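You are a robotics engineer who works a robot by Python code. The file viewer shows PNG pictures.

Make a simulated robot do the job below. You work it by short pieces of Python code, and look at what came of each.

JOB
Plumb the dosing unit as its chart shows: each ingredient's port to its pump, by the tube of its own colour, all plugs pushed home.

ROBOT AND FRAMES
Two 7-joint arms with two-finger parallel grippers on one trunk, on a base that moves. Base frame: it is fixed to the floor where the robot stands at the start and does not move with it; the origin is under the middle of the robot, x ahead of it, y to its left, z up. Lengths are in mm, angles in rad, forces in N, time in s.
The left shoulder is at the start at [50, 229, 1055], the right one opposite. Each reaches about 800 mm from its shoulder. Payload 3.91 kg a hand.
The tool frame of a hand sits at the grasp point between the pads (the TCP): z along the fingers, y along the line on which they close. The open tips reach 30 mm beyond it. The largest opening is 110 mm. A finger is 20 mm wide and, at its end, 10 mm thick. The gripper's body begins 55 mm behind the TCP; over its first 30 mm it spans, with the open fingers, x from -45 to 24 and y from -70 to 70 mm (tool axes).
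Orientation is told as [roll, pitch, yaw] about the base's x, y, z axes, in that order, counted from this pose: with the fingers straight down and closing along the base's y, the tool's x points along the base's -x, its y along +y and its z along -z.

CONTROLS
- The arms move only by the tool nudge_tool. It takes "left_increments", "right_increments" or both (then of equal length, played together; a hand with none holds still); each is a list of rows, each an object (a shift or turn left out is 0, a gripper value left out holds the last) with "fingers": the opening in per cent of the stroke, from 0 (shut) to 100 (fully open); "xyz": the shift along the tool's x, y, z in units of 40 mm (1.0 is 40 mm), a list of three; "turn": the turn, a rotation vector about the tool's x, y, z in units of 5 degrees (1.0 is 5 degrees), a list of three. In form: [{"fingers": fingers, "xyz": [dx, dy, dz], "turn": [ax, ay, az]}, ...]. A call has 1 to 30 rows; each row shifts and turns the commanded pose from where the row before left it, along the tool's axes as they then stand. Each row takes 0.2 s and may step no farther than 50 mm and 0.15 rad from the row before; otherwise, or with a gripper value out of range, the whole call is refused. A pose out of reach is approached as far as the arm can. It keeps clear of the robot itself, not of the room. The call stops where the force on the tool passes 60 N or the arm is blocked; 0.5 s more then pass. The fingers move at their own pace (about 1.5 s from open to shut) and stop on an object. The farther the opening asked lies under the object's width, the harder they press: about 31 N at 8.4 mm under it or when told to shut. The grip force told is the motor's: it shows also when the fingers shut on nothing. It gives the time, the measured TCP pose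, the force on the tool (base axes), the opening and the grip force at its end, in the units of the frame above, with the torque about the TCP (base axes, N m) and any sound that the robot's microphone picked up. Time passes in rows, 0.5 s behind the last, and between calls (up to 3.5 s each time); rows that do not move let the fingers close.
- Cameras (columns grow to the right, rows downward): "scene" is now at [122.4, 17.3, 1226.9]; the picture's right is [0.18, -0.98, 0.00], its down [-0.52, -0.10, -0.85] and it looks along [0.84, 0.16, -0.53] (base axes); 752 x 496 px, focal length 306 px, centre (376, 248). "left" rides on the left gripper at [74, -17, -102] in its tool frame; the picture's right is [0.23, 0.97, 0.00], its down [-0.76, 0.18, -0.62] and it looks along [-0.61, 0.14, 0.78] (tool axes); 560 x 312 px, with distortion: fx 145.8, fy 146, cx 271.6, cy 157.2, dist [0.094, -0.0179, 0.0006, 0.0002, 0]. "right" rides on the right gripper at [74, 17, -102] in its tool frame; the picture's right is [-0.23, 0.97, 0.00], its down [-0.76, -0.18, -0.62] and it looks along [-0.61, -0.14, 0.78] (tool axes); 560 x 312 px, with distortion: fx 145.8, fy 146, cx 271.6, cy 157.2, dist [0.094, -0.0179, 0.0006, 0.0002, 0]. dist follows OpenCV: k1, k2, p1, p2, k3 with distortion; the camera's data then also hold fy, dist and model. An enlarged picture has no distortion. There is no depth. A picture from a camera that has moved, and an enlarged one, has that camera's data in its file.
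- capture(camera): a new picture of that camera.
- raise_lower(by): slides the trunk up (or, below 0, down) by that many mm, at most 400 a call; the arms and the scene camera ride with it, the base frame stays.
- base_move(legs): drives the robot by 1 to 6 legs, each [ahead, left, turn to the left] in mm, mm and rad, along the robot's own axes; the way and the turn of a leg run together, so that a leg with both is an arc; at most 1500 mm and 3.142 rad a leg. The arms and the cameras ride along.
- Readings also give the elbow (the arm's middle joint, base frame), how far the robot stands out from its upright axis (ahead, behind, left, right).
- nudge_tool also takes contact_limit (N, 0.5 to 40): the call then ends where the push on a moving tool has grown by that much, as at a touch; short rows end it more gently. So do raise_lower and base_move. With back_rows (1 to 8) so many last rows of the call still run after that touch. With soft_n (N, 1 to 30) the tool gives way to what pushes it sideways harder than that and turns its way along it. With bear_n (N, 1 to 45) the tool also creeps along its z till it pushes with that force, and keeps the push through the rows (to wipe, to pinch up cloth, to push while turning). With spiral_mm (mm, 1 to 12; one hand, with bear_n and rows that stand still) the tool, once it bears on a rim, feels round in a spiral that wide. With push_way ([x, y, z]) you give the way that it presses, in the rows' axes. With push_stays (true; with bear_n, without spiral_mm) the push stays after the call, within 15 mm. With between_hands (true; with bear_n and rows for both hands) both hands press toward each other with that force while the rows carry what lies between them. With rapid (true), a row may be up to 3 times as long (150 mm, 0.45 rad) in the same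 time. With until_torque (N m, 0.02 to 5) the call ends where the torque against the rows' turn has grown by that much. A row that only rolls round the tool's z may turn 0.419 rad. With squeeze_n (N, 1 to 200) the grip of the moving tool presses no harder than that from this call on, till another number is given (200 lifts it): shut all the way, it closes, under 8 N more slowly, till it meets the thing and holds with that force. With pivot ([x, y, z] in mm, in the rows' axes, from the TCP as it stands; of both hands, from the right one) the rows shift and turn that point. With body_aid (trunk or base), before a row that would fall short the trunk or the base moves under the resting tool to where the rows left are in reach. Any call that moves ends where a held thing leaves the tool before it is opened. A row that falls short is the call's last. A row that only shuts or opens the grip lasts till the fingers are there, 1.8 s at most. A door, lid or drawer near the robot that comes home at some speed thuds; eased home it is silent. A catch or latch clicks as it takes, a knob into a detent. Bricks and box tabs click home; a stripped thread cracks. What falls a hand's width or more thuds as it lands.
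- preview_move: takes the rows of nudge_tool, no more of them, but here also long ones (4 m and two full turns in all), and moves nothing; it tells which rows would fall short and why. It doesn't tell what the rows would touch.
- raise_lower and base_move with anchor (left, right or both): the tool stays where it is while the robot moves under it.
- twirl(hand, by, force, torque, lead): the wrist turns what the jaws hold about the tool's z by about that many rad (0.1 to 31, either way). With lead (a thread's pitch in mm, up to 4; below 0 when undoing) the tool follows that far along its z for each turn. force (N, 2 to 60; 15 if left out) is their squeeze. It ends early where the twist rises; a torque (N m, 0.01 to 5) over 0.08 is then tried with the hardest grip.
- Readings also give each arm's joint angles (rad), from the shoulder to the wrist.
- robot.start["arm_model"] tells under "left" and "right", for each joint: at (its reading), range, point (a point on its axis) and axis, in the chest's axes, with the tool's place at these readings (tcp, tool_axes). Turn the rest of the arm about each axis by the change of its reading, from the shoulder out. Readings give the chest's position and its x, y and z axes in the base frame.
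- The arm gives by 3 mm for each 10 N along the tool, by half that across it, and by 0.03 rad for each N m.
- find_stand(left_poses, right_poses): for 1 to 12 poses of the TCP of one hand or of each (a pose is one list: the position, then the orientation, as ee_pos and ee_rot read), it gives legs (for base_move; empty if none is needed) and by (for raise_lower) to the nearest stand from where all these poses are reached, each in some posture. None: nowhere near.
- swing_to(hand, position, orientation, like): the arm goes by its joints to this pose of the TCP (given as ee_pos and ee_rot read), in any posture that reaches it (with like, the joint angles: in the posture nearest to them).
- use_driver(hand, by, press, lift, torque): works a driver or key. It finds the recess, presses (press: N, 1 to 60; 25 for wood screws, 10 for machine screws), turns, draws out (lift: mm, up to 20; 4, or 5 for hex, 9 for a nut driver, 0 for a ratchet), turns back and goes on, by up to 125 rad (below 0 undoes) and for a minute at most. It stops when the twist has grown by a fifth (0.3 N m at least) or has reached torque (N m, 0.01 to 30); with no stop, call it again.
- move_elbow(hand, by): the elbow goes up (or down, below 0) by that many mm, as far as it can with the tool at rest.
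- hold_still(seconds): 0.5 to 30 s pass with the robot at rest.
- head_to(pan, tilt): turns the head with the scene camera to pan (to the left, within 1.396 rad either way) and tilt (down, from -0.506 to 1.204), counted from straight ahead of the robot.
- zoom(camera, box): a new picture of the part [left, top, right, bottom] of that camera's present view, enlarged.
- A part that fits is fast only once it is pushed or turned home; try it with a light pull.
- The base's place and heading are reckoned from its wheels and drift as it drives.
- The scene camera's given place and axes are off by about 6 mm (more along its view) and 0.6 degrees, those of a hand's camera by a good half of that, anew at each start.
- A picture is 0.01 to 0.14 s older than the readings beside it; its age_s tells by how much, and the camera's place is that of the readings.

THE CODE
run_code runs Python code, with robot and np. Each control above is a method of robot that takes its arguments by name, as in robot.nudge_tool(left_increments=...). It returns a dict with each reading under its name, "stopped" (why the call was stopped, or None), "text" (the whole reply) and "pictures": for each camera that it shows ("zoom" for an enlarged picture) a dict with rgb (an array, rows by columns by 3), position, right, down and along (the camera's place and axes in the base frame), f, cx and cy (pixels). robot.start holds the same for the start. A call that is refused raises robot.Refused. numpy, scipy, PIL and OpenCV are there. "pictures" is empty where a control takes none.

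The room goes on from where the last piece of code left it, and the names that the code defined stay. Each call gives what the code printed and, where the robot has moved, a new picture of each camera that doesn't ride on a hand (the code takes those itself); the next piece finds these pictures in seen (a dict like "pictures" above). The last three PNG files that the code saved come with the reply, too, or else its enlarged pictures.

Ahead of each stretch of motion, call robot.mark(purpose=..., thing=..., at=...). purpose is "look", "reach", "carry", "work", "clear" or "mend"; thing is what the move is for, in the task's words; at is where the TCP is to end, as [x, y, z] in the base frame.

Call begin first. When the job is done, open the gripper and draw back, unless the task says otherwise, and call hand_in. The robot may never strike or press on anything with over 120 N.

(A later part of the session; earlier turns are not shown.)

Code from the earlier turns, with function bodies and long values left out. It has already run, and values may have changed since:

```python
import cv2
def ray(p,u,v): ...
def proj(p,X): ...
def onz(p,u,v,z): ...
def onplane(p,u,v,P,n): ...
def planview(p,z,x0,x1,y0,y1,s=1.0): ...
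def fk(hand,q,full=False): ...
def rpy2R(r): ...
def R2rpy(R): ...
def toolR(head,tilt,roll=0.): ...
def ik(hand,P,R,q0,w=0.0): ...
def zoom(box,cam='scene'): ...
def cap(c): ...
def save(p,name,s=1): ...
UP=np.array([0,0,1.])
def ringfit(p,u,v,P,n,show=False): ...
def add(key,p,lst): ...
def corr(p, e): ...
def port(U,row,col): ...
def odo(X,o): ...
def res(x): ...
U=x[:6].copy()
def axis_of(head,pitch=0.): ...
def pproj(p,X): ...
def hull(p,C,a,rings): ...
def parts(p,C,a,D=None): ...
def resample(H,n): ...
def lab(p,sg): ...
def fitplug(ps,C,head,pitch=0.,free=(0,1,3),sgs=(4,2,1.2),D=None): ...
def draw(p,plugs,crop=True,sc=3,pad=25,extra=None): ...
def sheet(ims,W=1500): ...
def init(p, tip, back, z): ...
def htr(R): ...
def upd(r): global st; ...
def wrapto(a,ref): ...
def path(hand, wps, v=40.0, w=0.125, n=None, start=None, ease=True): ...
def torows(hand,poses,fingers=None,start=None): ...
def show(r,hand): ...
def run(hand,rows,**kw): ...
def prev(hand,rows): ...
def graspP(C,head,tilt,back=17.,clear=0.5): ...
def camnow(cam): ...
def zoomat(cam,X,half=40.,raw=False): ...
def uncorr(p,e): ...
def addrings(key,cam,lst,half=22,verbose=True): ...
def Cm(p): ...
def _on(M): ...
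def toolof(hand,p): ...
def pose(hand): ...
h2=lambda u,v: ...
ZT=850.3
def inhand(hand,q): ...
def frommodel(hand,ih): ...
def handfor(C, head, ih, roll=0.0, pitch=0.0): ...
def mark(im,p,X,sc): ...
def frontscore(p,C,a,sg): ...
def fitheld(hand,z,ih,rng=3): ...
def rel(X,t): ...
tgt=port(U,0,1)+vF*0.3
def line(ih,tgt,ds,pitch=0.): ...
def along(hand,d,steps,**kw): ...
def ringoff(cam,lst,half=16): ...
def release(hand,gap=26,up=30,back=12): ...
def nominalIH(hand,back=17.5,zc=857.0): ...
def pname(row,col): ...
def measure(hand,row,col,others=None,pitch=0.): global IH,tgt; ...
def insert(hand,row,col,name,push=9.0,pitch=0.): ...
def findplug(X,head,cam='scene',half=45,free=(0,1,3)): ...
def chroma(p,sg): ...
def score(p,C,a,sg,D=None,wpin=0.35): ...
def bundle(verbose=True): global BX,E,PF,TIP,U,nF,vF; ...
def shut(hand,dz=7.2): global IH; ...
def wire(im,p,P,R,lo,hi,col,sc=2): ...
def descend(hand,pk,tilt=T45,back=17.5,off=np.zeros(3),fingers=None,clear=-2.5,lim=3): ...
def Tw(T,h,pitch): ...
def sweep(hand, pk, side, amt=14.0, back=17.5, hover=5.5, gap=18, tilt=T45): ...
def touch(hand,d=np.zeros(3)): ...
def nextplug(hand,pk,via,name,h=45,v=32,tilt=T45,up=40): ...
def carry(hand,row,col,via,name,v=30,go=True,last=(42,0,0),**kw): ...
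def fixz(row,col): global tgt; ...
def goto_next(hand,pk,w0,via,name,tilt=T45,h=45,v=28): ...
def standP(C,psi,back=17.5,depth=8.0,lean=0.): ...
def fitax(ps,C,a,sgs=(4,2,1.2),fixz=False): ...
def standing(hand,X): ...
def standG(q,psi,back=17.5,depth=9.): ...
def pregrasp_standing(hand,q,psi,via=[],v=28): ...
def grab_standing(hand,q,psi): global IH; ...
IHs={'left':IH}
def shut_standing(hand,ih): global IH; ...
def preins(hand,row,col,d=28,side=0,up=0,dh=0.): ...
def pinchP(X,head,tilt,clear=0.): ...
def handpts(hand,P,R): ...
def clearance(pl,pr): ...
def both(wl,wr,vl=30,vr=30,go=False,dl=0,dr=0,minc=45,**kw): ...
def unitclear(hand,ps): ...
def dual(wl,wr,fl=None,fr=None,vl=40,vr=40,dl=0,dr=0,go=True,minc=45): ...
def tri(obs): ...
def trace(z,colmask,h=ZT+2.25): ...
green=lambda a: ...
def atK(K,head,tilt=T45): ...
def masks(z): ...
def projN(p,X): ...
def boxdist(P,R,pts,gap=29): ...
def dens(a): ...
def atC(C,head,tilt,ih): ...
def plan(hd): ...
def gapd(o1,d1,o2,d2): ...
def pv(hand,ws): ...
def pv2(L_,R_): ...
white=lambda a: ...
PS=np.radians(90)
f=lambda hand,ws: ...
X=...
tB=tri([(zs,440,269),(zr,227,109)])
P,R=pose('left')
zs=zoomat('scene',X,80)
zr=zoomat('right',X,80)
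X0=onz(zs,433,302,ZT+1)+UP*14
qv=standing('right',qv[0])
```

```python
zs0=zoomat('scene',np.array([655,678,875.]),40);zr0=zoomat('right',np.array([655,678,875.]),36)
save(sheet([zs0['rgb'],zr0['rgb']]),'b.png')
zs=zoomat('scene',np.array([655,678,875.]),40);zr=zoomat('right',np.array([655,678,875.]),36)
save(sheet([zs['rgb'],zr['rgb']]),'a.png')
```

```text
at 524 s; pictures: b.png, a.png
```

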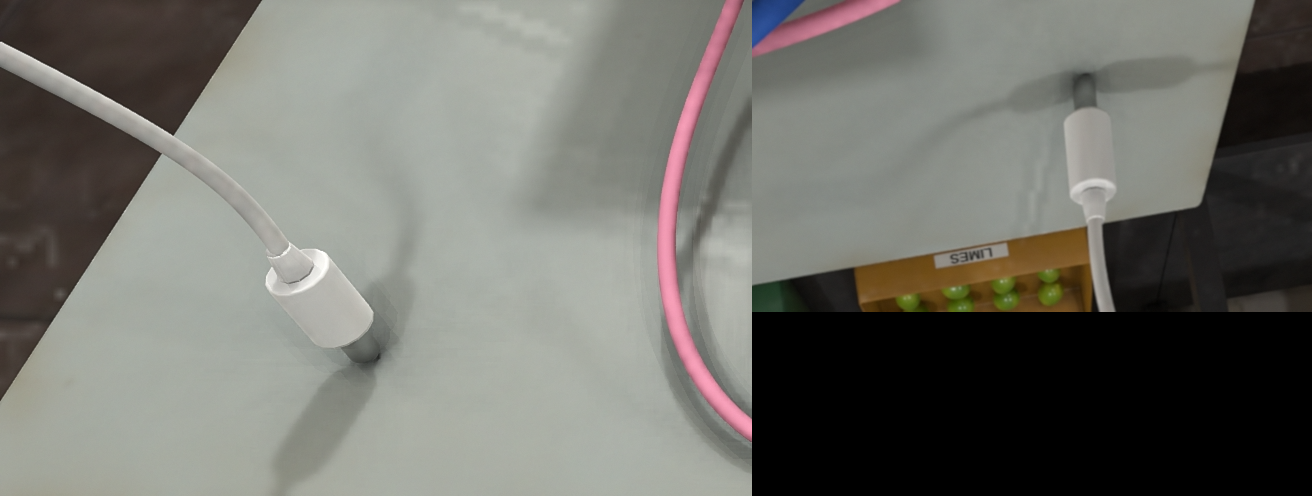

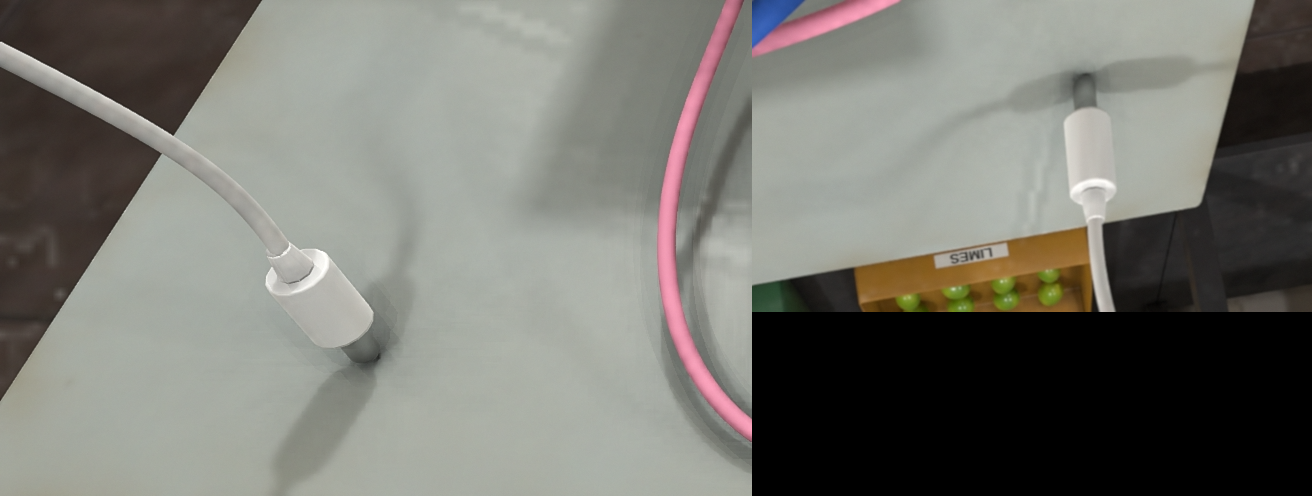

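```python
tip=tri([(zs,370,357),(zr,332,75)]);top=tri([(zs,280,250),(zr,343,217)]);a=(tip-top)/np.linalg.norm(tip-top);print(tip,top,a)
qv=fitax([zs,zr],tip-a*14,a,sgs=(3,1.3));print(qv,axis_of(qv[1],qv[2]))
save(sheet([draw(zs,[qv],crop=False,sc=1),draw(zr,[qv],crop=False,sc=1)]),'b.png')
if abs(qv[0][2]-866)<5:
    r=pregrasp_standing('right',qv,PS)
    zs=zoomat('scene',qv[0]+UP*10,40);zr=zoomat('right',qv[0]+UP*10,36)
    qv=fitax([zs,zr],qv[0],axis_of(qv[1],qv[2]),sgs=(3,1.3));print(qv,axis_of(qv[1],qv[2]))
    save(sheet([draw(zs,[qv],crop=False,sc=1),draw(zr,[qv],crop=False,sc=1)]),'a.png')
```

```text
[633.7001 685.1334 848.7413] [638.6372 685.181  899.4652] [-0.0969 -0.0009 -0.9953]
(array([635.439 , 685.3263, 864.9456]), np.float64(-3.1234681289845247), np.float64(-1.481675855247315)) [-0.089  -0.0016 -0.996 ]
8 rows: every row is in reach
stopped: None | t 526.4 right [634.0583 633.3908 927.7464] htr [-1.571 -0.778  0.002] F [-0.1, -0.6, -0.7] gap 28.9 grip 0.1
   q [1.737, -0.367, -2.149, 1.278, -0.833, 0.267, 2.7] elbow [580.8, 247.9, 1212.6] chest [256.1, 365.9, 1177.1]
   > right joints allow a turn about the tool's z of: [0.524, -5.934]
(array([635.2938, 690.5787, 866.8785]), np.float64(1.7417776324497558), np.float64(-1.274081702520579)) [-0.0497  0.2881 -0.9563]
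at 527 s; pictures: scene, b.png, a.png
```

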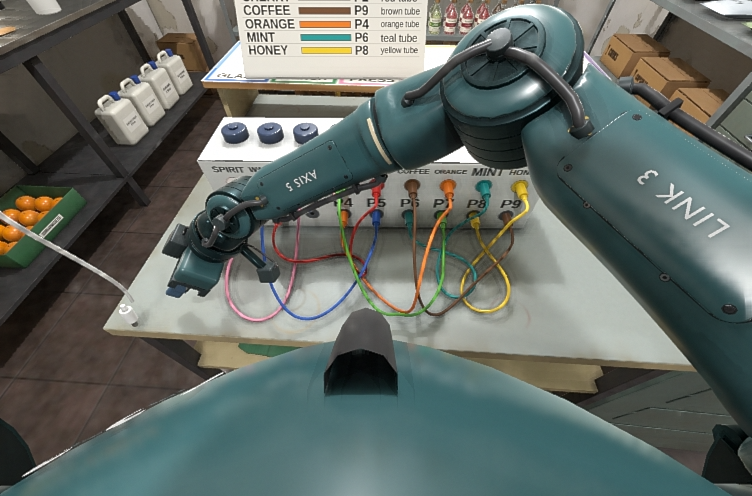

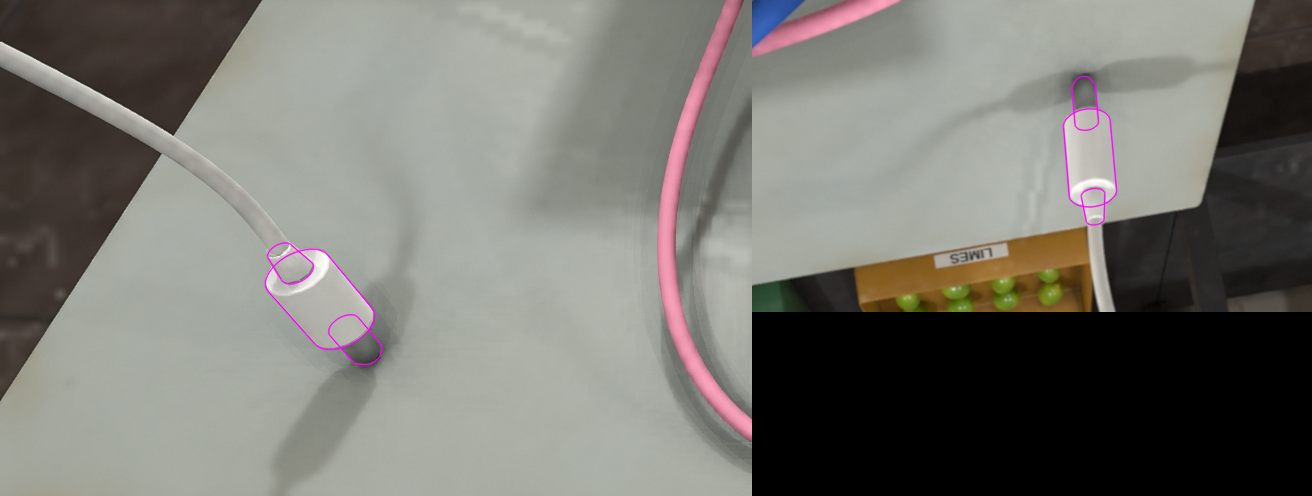

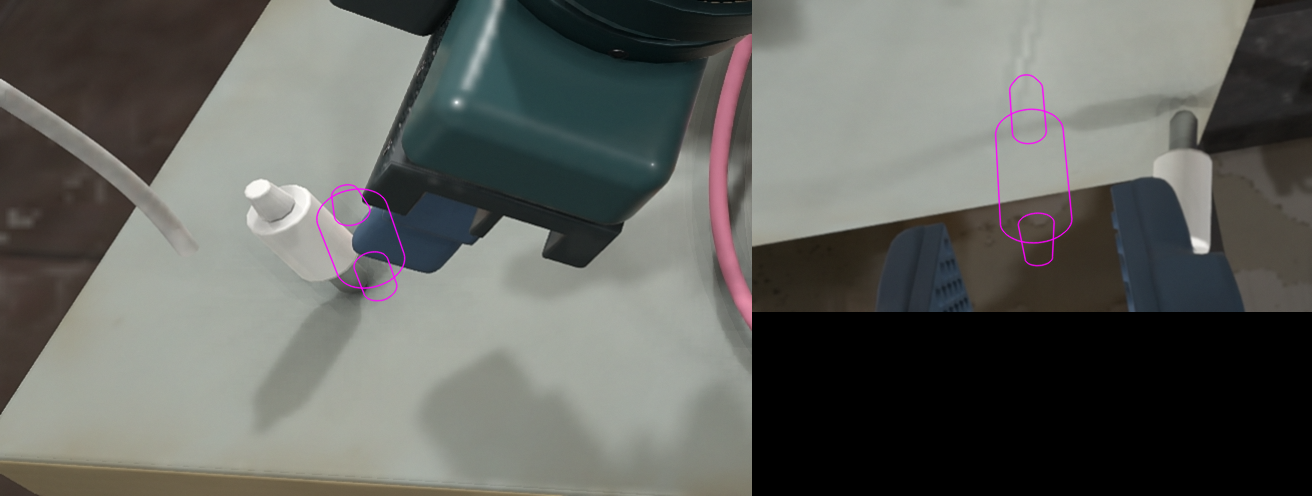

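```python
ims=[]
for i in range(3):
    z_=zoom([40,220,260,365]);ims.append(cv2.resize(z_['rgb'],None,fx=.66,fy=.66,interpolation=cv2.INTER_AREA))
save(sheet(ims),'a.png');save(sheet([cap('right')['rgb'],cap('left')['rgb']]),'b.png');print(pose('left')[0])
```

```text
[ 687.3124  661.6951 1347.4351]
at 531 s; pictures: a.png, b.png
```

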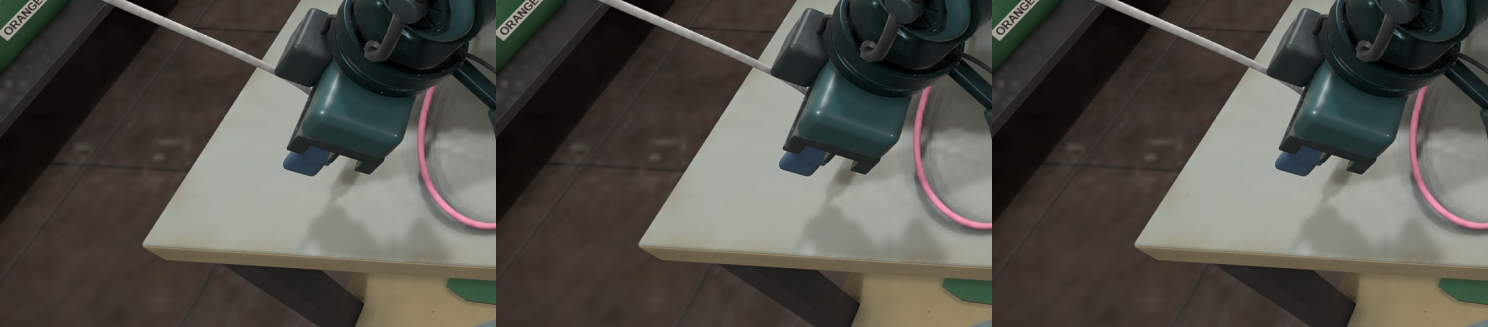

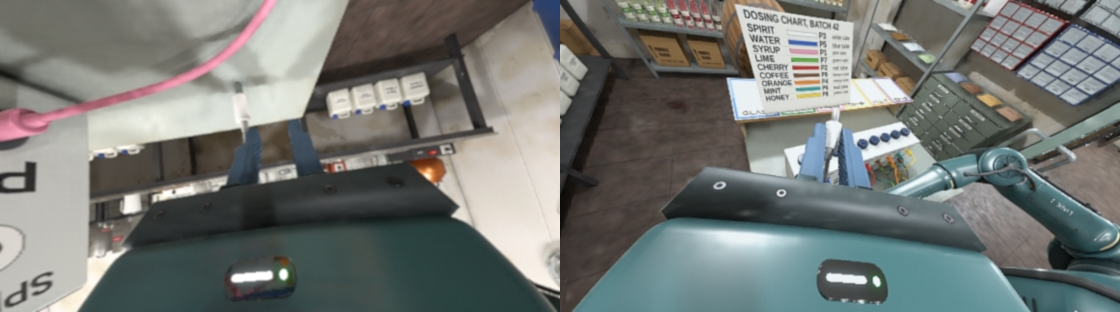

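```python
rc=camnow('right');X0=onz(rc,238,84,ZT+1);print(X0)
zr=zoomat('right',X0+UP*24,40);save(zr,'a.png',2)
zr2=zoomat('right',X0+UP*24,40);print(np.abs(zr['rgb'].astype(int)-zr2['rgb']).mean())
save(zoom([0,100,300,350]),'s.png')
```

```text
[662.1675 649.3531 851.3   ]
2.54023199023199
at 531 s; pictures: a.png, s.png
```

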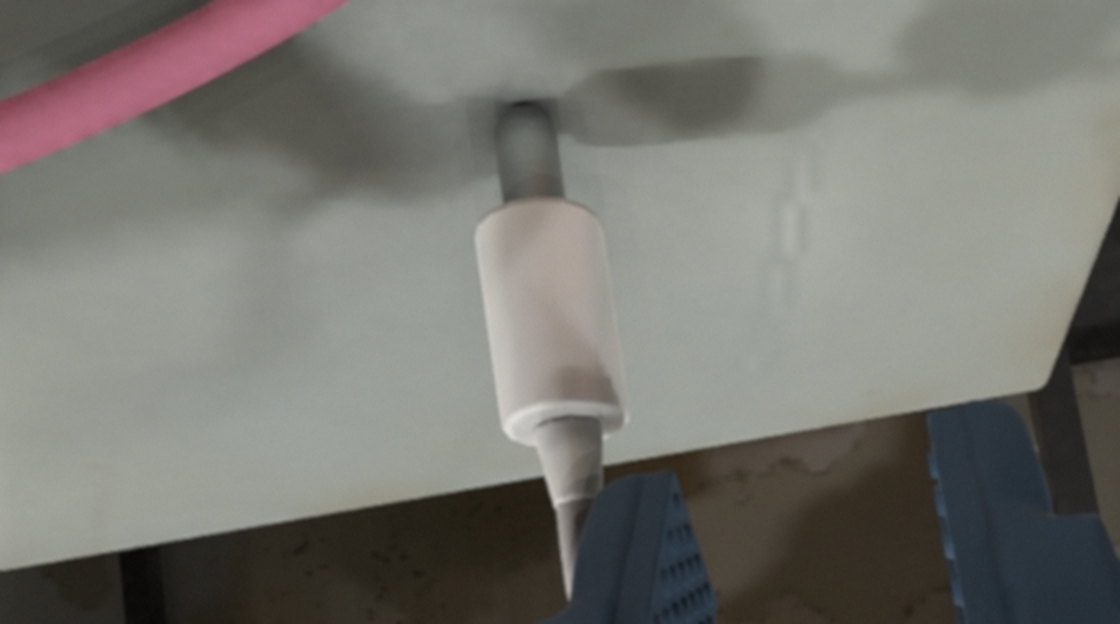

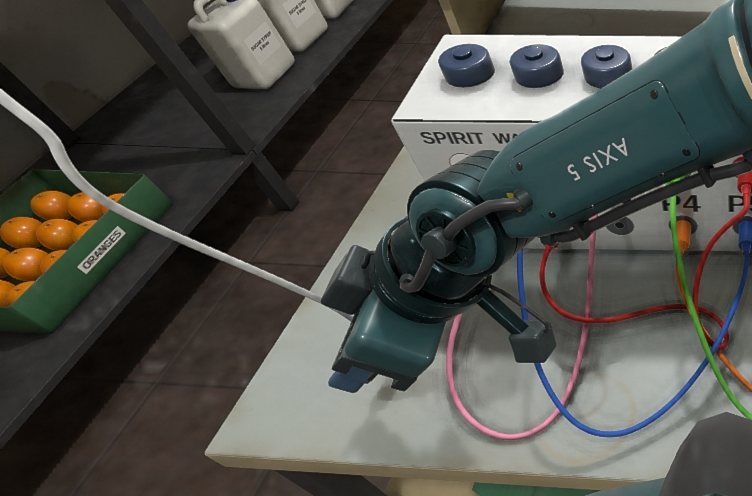

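```python
qv=fitax([zr],X0+[0,2,15],[0,0,-1.],sgs=(3,1.3));print(qv,axis_of(qv[1],qv[2]))
PS=np.radians(74)
qn=(X0+[0,2,14.5],0.,-np.pi/2+1e-3)
G,an=standG(qn,PS);zt=toolR(*an)[:,2]
PL,RL=pose('left');PR,RR=pose('right')
wl=[(PL+[2,-6,-7],htr(RL)),(PL+[8,-26,-9],htr(RL))]
wr=[(PR+[-1,-24,7],htr(RR)),(G-zt*52,an)]
robot.mark(purpose='reach',thing='second white tube plug',at=[float(t) for t in G])
r=dual(wl,wr,vl=4,vr=9)
zr=zoomat('right',X0+UP*24,40);zs=zoomat('scene',X0+UP*24,50);save(sheet([zs['rgb'],zr['rgb']]),'a.png')
```

```text
(array([662.1776, 648.9514, 869.2169]), np.float64(-1.8079463434096517), np.float64(-1.4857665761648164)) [-0.02   -0.0826 -0.9964]
clearance 233 unit L [313, 310, 307, 305, 304, 302, 301, 301, 300, 300] R [95, 95, 95, 95, 94, 93, 93, 93, 93, 93]
10 every row is in reach
stopped: None | t 533.9 left [ 692.9649  635.5776 1336.5106] htr [-0.602  1.291 -0.001] F [-0.6, -0.8, -0.6] gap 14.3 grip 30.7
   q [2.299, 1.501, -1.518, 2.08, -1.312, 0.929, 0.199] elbow [366.5, 895.1, 1206.1] chest [256.7, 365.5, 1176.7]
   > left joints allow a turn about the tool's z of: [3.142, -2.793]
   > right joints allow a turn about the tool's z of: [3.142, -4.887]
stopped: None | t 533.9 right [645.0504 597.2395 935.6092] htr [-1.853 -0.793  0.001] F [0.3, 1.1, -0.4] gap 28.9 grip 0.0
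   q [1.986, -0.408, -2.327, 1.51, 0.445, -0.099, 1.866] elbow [561.2, 255.3, 1275.1] chest [256.7, 365.5, 1176.7]
   > left joints allow a turn about the tool's z of: [3.142, -2.793]
   > right joints allow a turn about the tool's z of: [3.142, -4.887]
at 534 s; pictures: scene, a.png
```

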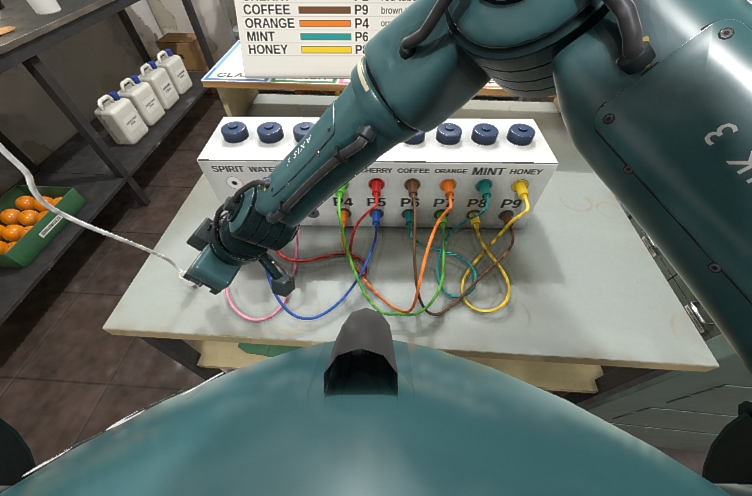

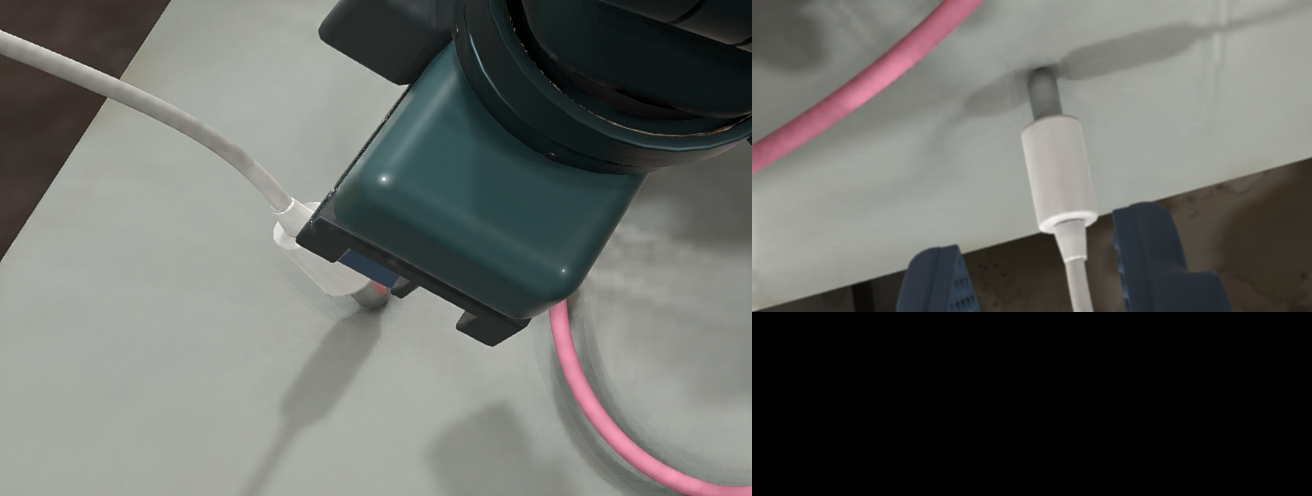

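```python
qa=fitax([zs,zr],qv[0]-UP*2,axis_of(qv[1],qv[2]),sgs=(3,1.3));print(qa,axis_of(qa[1],qa[2]))
zr=zoomat('right',X0+UP*24,40);zs=zoomat('scene',X0+UP*24,50)
qv=fitax([zs,zr],qa[0],axis_of(qa[1],qa[2]),sgs=(3,1.3));print(qv,axis_of(qv[1],qv[2]))
save(sheet([draw(zs,[qv],crop=False,sc=1),draw(zr,[qv],crop=False,sc=1)]),'a.png')
G,an=standG(qv,PS);zt=toolR(*an)[:,2];print(G,an)
prev('right',torows('right',path('right',[(G-zt*22,an),(G,an)],v=10)));
```

```text
(array([660.3531, 644.1264, 870.404 ]), np.float64(-1.9226541516599238), np.float64(-1.2218365858623903)) [-0.1178 -0.321  -0.9397]
(array([660.3488, 644.2599, 870.3753]), np.float64(-1.9327429501529336), np.float64(-1.2271890403238255)) [-0.1193 -0.3151 -0.9415]
[658.2701 637.0103 906.655 ] (np.float64(-1.8500490071139892), np.float64(-0.44301328522926164), 0.0)
8 rows: right hand would fall short: row 6, 7 (row 6: joint 2 at its end (1 is at the shoulder); short by 8.0 mm and 0.0 rad; no clear posture reaches the last pose from here; it does with the base 71.0 mm ahead and 71.0 to the left; it does with the tool turned by [0.227, 0.105, 0.07] rad about the base axes; with body_aid the robot looks for a place from which the rows are in reach)
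at 534 s; pictures: scene, a.png
```

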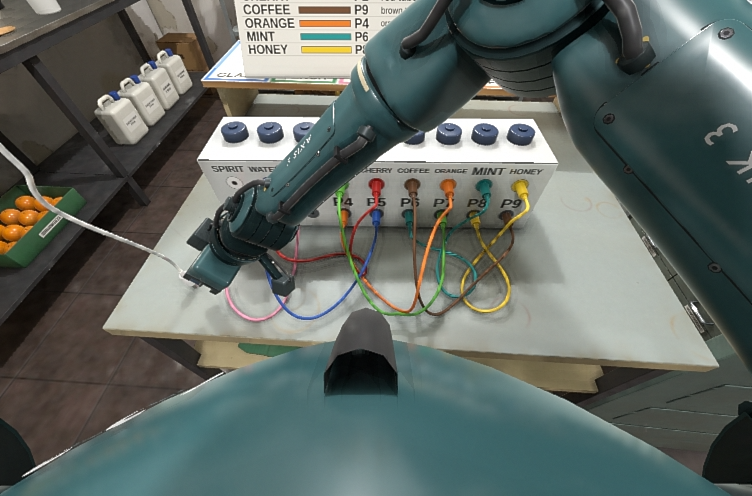

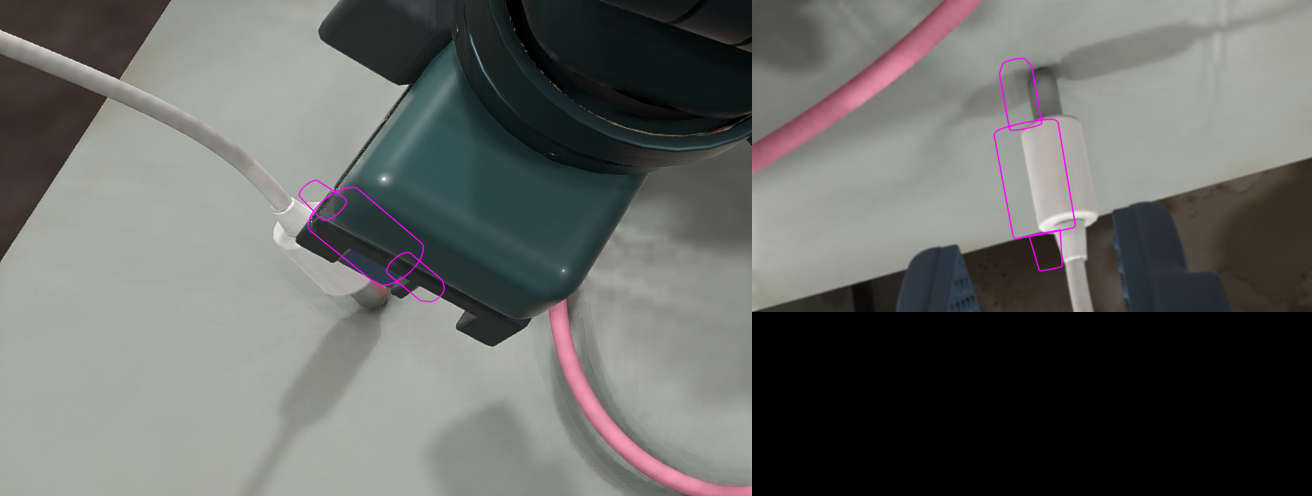

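```python
tip=tri([(zs,379,304),(zr,291,68)]);top=tri([(zs,283,204),(zr,323,259)]);a=(tip-top)/np.linalg.norm(tip-top);print(tip,top,a,np.linalg.norm(tip-top))
C=(tip+top)/2+a*10
qv=(C,np.arctan2(a[1],a[0]),np.arcsin(a[2]))
save(sheet([draw(zs,[qv],crop=False,sc=1),draw(zr,[qv],crop=False,sc=1)]),'a.png')
for psi in (74,80,86,92):
    G,an=standG(qv,np.radians(psi));zt=toolR(*an)[:,2];print(psi,G,an)
    prev('right',torows('right',path('right',[(G-zt*22,an),(G,an)],v=10)));
```

```text
[658.9533 658.8487 849.577 ] [660.4804 662.0915 901.1331] [-0.0295 -0.0627 -0.9976] 51.68051272272563
74 [654.7155 643.4312 898.2671] (np.float64(-1.8500490071139892), np.float64(-0.7168822754570858), 0.0)
9 rows: every row is in reach
80 [656.4479 642.9793 898.2408] (np.float64(-1.7453292519943295), np.float64(-0.7184219837601004), 0.0)
9 rows: every row is in reach
86 [658.2217 642.6864 898.2018] (np.float64(-1.6406094968746696), np.float64(-0.7206963446709854), 0.0)
9 rows: every row is in reach
92 [660.025  642.5571 898.1503] (np.float64(-1.53588974175501), np.float64(-0.7236801295859822), 0.0)
9 rows: every row is in reach
at 534 s; pictures: scene, a.png
```

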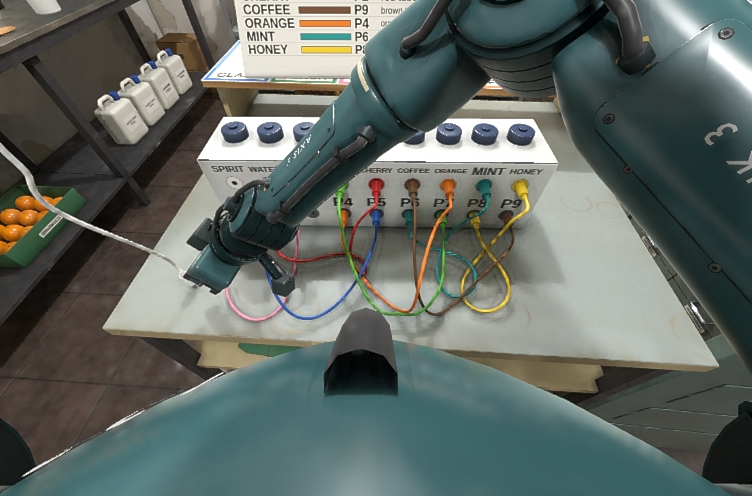

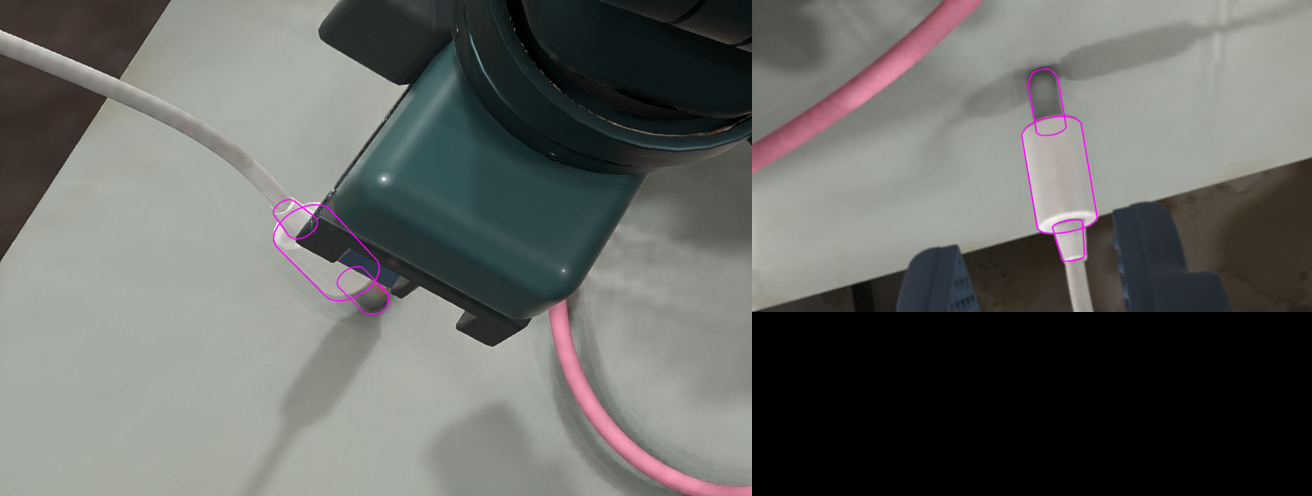

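```python
PS=np.radians(78)
G,an=standG(qv,PS);zt=toolR(*an)[:,2]
r=run('right',torows('right',path('right',[(G-zt*22,an),(G,an)],v=10)),contact_limit=4)
z=zoomat('right',qv[0],30);zs=zoomat('scene',qv[0]+UP*10,40)
ih=inhand('right',qv);print(ih,'along,depth',((ih[0]-[-10,0,30])@[.7071,0,.7071]).round(1),((ih[0]-[-10,0,30])@[.7071,0,-.7071]).round(1))
save(sheet([draw(z,[qv],crop=False,sc=1),draw(zs,[qv],crop=False,sc=1)]),'b.png')
```

```text
stopped: None | t 538.8 right [656.601  645.3578 897.9492] htr [-1.778 -0.715  0.004] F [0.4, 0.3, -1.3] gap 28.9 grip 0.2
   q [1.19, -0.302, -1.6, 1.152, 1.15, -0.789, 0.079] elbow [567.7, 226.4, 1069.1] chest [254.7, 365.1, 1177.9]
   > right joints allow a turn about the tool's z of: [2.269, -3.142]
(array([10.2009,  0.3335, 34.2695]), array([0.7047, 0.0197, 0.7092])) along,depth 17.3 11.3
at 539 s; pictures: scene, b.png
```

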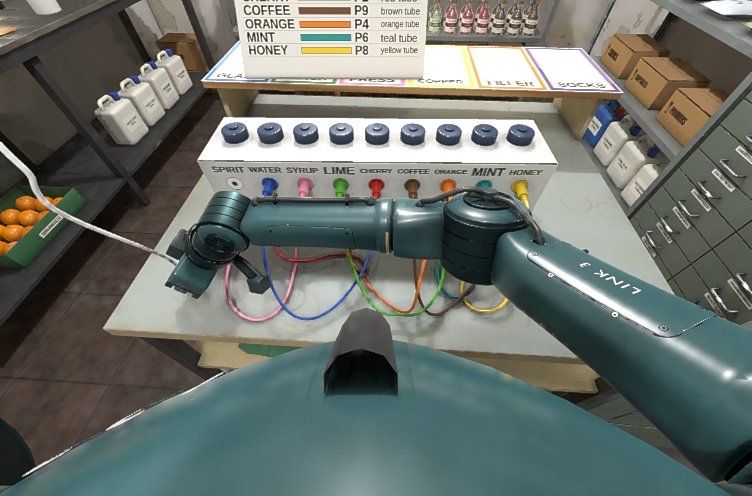

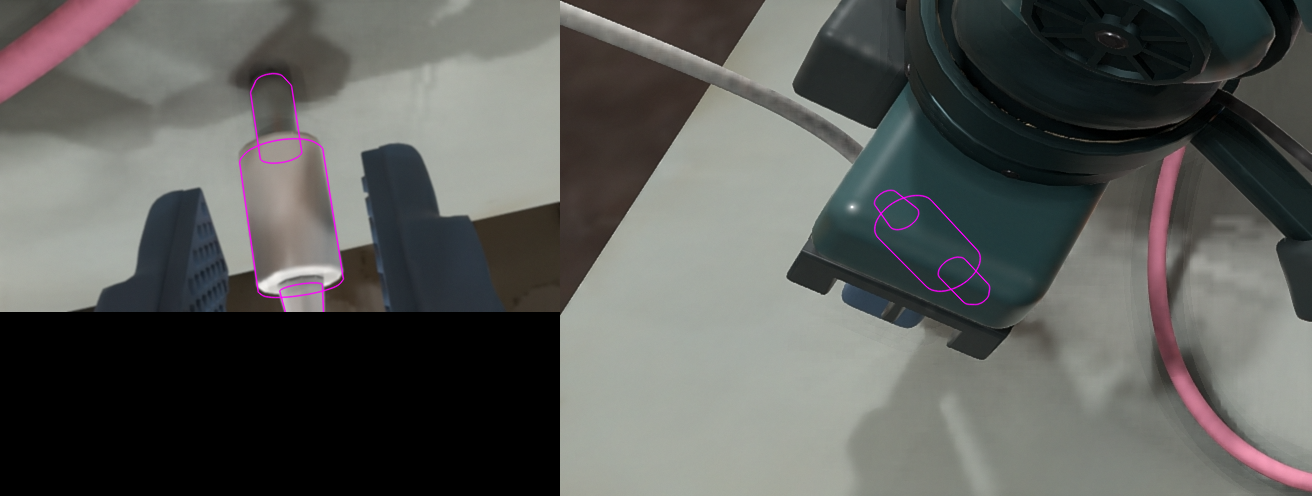

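```python
shut_standing('right',ih)
print(port(U,0,3),port(U,1,1))
P,R=pose('right');a0=htr(R)
wr=[(P+[0,-12,55],a0),((640,520,1040),(-0.8,0.0)),preins('right',0,3,80,-45,110,0.0),preins('right',0,3,50,-28,45,0.05),preins('right',0,3,36,-14,8,0.05),preins('right',0,3)]
wl=[handfor(np.array([715,660,1290.]),-0.45,IHs['left'],pitch=.45),handfor(np.array([740,690,1130.]),-0.25,IHs['left'],pitch=.2),preins('left',1,1,55,75,40)]
both(wl,wr,go=False,dl=5)
```

```text
stopped: None | t 539.3 right [656.6101 644.6036 897.0533] htr [-1.777 -0.715 -0.001] F [0.2, 0.0, -0.1] gap 14.4 grip 31.0
   q [1.189, -0.302, -1.599, 1.148, 1.157, -0.791, 0.073] elbow [567.7, 226.4, 1069.1] chest [254.7, 365.0, 1177.9]
   > right joints allow a turn about the tool's z of: [2.269, -3.142]
  shift [ 0.63 -0.03] scene says: depth -5.13 lean 0.574 side -6.33 (array([10.6454, -0.0293, 34.7168]), array([0.7049, 0.    , 0.7093]))
[793.7351 458.0209 891.2557] [802.889  583.9153 964.4502]
tube span [348, 320, 294, 274, 264, 254, 242, 233, 226, 218, 213, 211, 213, 218, 224, 232, 241, 251, 261, 270, 278, 284, 281, 273, 265, 257, 242, 232]
clearance [221, 198, 179, 157, 140, 125, 113, 104, 97, 89, 83, 74, 68, 65, 67, 72, 81, 93, 108, 124, 135, 142, 140, 134, 125, 109, 88, 75]
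28 every row is in reach
at 540 s; pictures: scene, a.png
```

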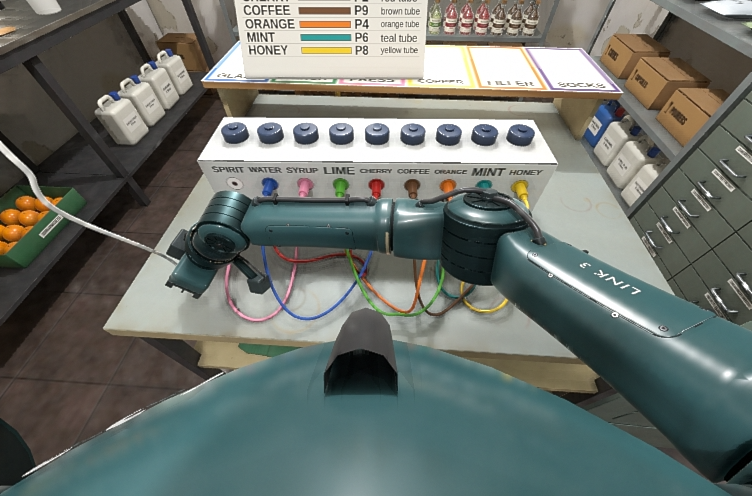

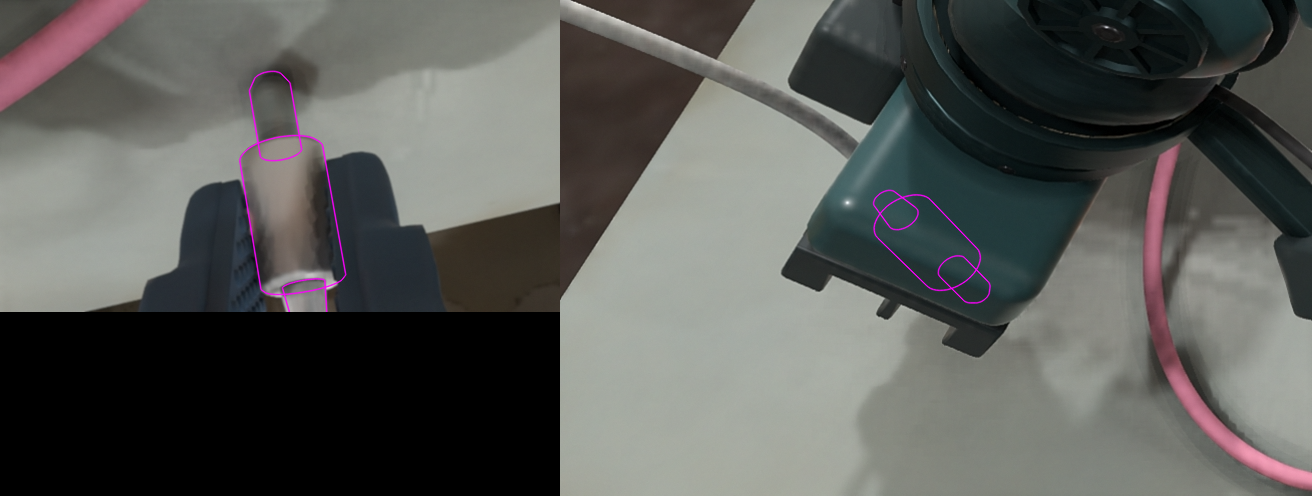

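```python
wr=[(P+[0,-12,55],a0),((640,515,1045),(-0.8,0.0)),preins('right',0,3,72,-28,125,0.0),preins('right',0,3,45,-24,55,0.04),preins('right',0,3,36,-16,12,0.04),preins('right',0,3)]
robot.mark(purpose='carry',thing='white tube plugs to P3 and SPIRIT',at=[float(t) for t in handfor(port(U,0,3),U[3],IHs['right'])[0]])
r=both(wl,wr,go=True,dl=5)
save(zoom([130,120,490,350]),'s.png');save(sheet([cap('left')['rgb'],cap('right')['rgb']]),'b.png')
```

```text
tube span [348, 319, 293, 273, 262, 251, 240, 232, 224, 217, 213, 212, 214, 219, 224, 231, 238, 245, 252, 258, 263, 267, 264, 262, 260, 255, 241, 232]
clearance [221, 198, 179, 157, 139, 125, 114, 106, 99, 93, 86, 78, 72, 69, 69, 72, 79, 90, 103, 116, 121, 125, 124, 123, 118, 107, 87, 75]
28 every row is in reach
stopped: None | t 545.6 left [ 725.793   666.1702 1025.9563] htr [-0.076  0.788  0.004] F [-0.3, -0.4, 0.4] gap 14.3 grip 31.1
   q [1.812, 1.468, -1.892, 2.304, -2.265, 1.0, 1.033] elbow [383.7, 891.8, 1181.3] chest [255.9, 364.5, 1175.7]
   > left joints allow a turn about the tool's z of: [4.014, -1.92]
   > right joints allow a turn about the tool's z of: [5.061, -1.92]
stopped: None | t 545.6 right [733.2191 459.5114 907.6762] htr [-0.07   0.789 -0.003] F [-0.2, -0.9, 0.7] gap 14.4 grip 30.9
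   q [1.599, -0.213, -2.035, 1.499, 0.834, -1.34, -1.147] elbow [597.6, 200.9, 1175.4] chest [255.9, 364.5, 1175.7]
   > left joints allow a turn about the tool's z of: [4.014, -1.92]
   > right joints allow a turn about the tool's z of: [5.061, -1.92]
at 546 s; pictures: scene, s.png, b.png
```

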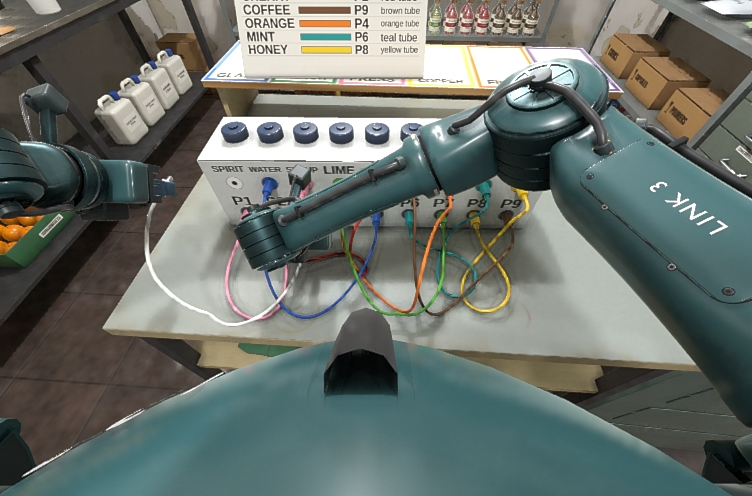

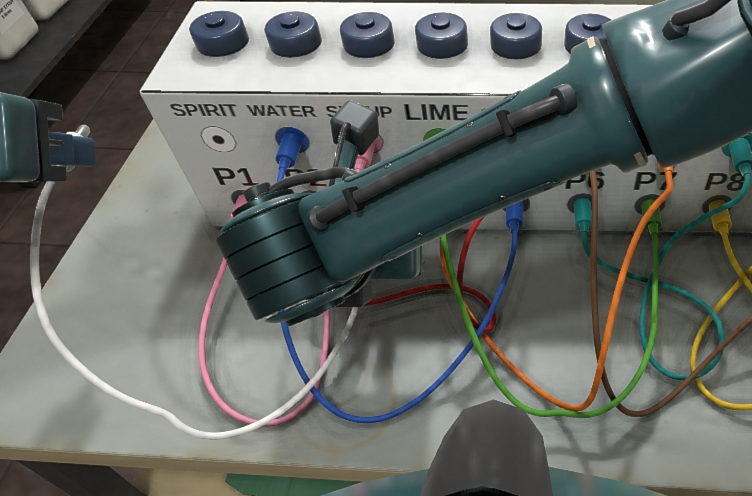

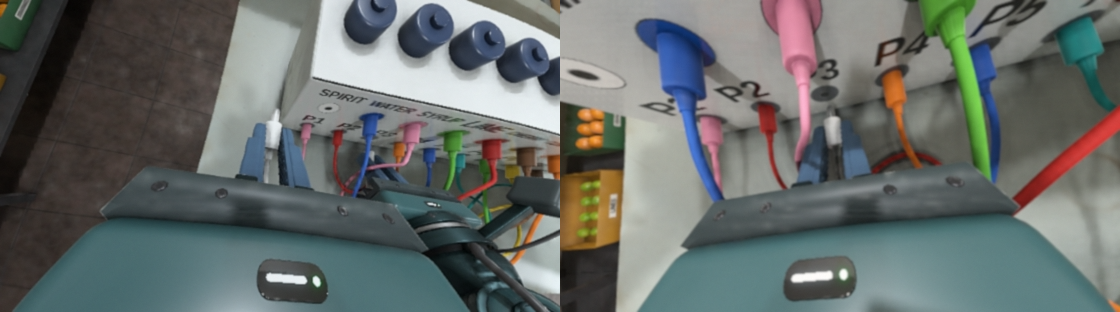

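```python
IH=IHs['right'];measure('right',0,3,others=[(1,1)]);IHs['right']=IH
q=frommodel('right',IH);zl=zoomat('left',q[0],40);save(mark(draw(zl,[q],crop=False,sc=2),zl,tgt,2),'b.png')
```

```text
ring (0, 3) [-0.   -0.12 -2.13]
  ring (1, 1) [ 0.    2.47 -0.89]
in-hand shift [0.2  0.15] port shift [-1.52 -0.38  0.39] front rel port [-26.62  -2.61  -0.79] yaw,pitch 0.002 0.0
at 546 s; pictures: a.png, b.png
```

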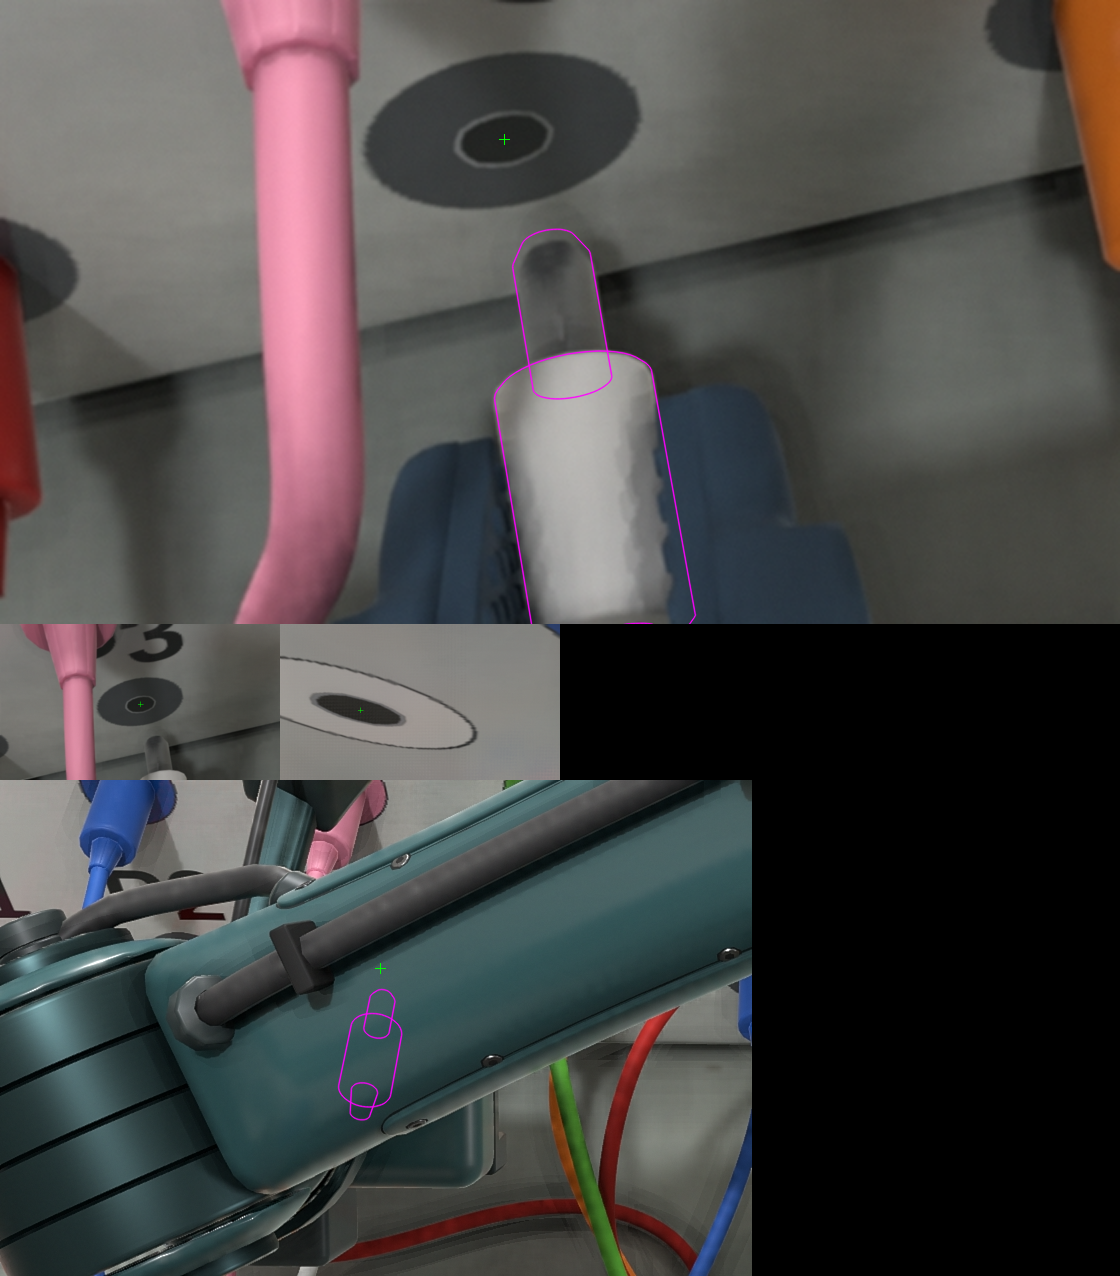

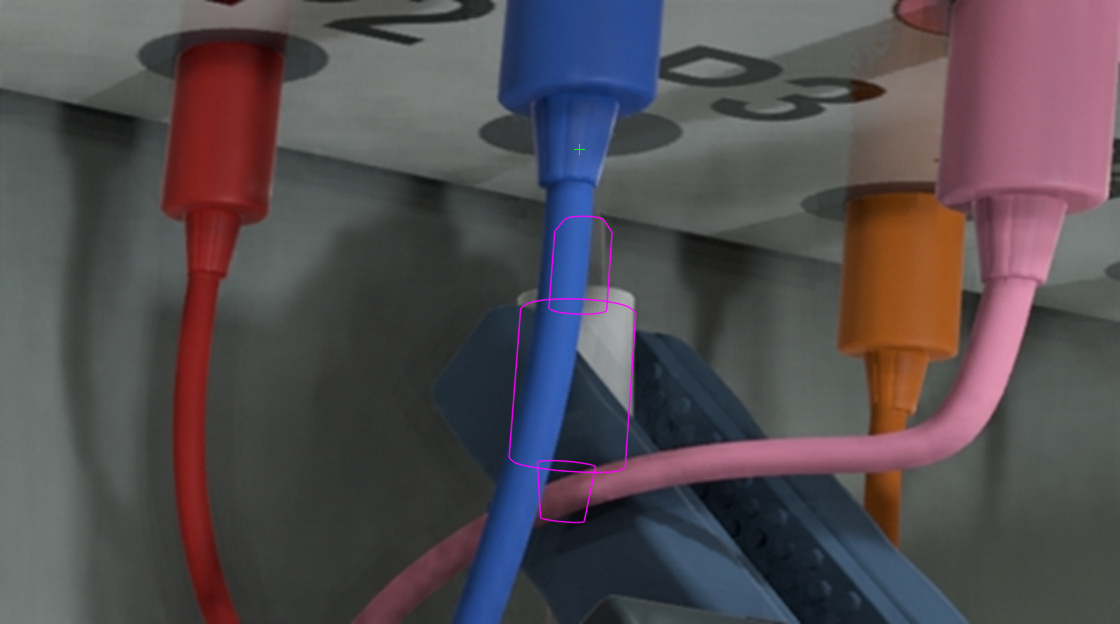

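```python
fixz(0,3);ok=insert('right',0,3,'white');print(ok)
save(zoomat('right',port(U,0,3),45),'a.png',2);save(zoomat('left',port(U,0,3),50),'b.png',2)
```

```text
stopped: stopped in row 7 (right hand): the force on the tool changed by as much as was asked; the commanded pose now lies on the row's line, as far along as the tool got | t 547.8 right [750.1884 461.5374 910.998 ] htr [-0.085  0.79   0.002] F [-0.8, -2.7, -0.3] gap 14.4 grip 30.6
   q [1.592, -0.218, -2.026, 1.436, 0.84, -1.314, -1.182] elbow [596.6, 204.7, 1174.5] chest [255.8, 364.4, 1175.7]
   > right joints allow a turn about the tool's z of: [5.061, -1.92]
  front rel port [-9.81  0.35  2.76]
stopped: None | t 549.3 right [756.1638 461.0305 911.0935] htr [-0.081  0.776  0.001] F [-21.7, -5.2, 4.0] gap 14.4 grip 31.1
   q [1.587, -0.216, -2.021, 1.398, 0.855, -1.292, -1.22] elbow [594.9, 203.3, 1171.6] chest [254.0, 365.0, 1176.0]
   > right joints allow a turn about the tool's z of: [5.236, -1.92]
  front rel port [-4.03  0.25  2.4 ] push -21.3
NO SNAP
False
at 550 s; pictures: scene, a.png, b.png
```

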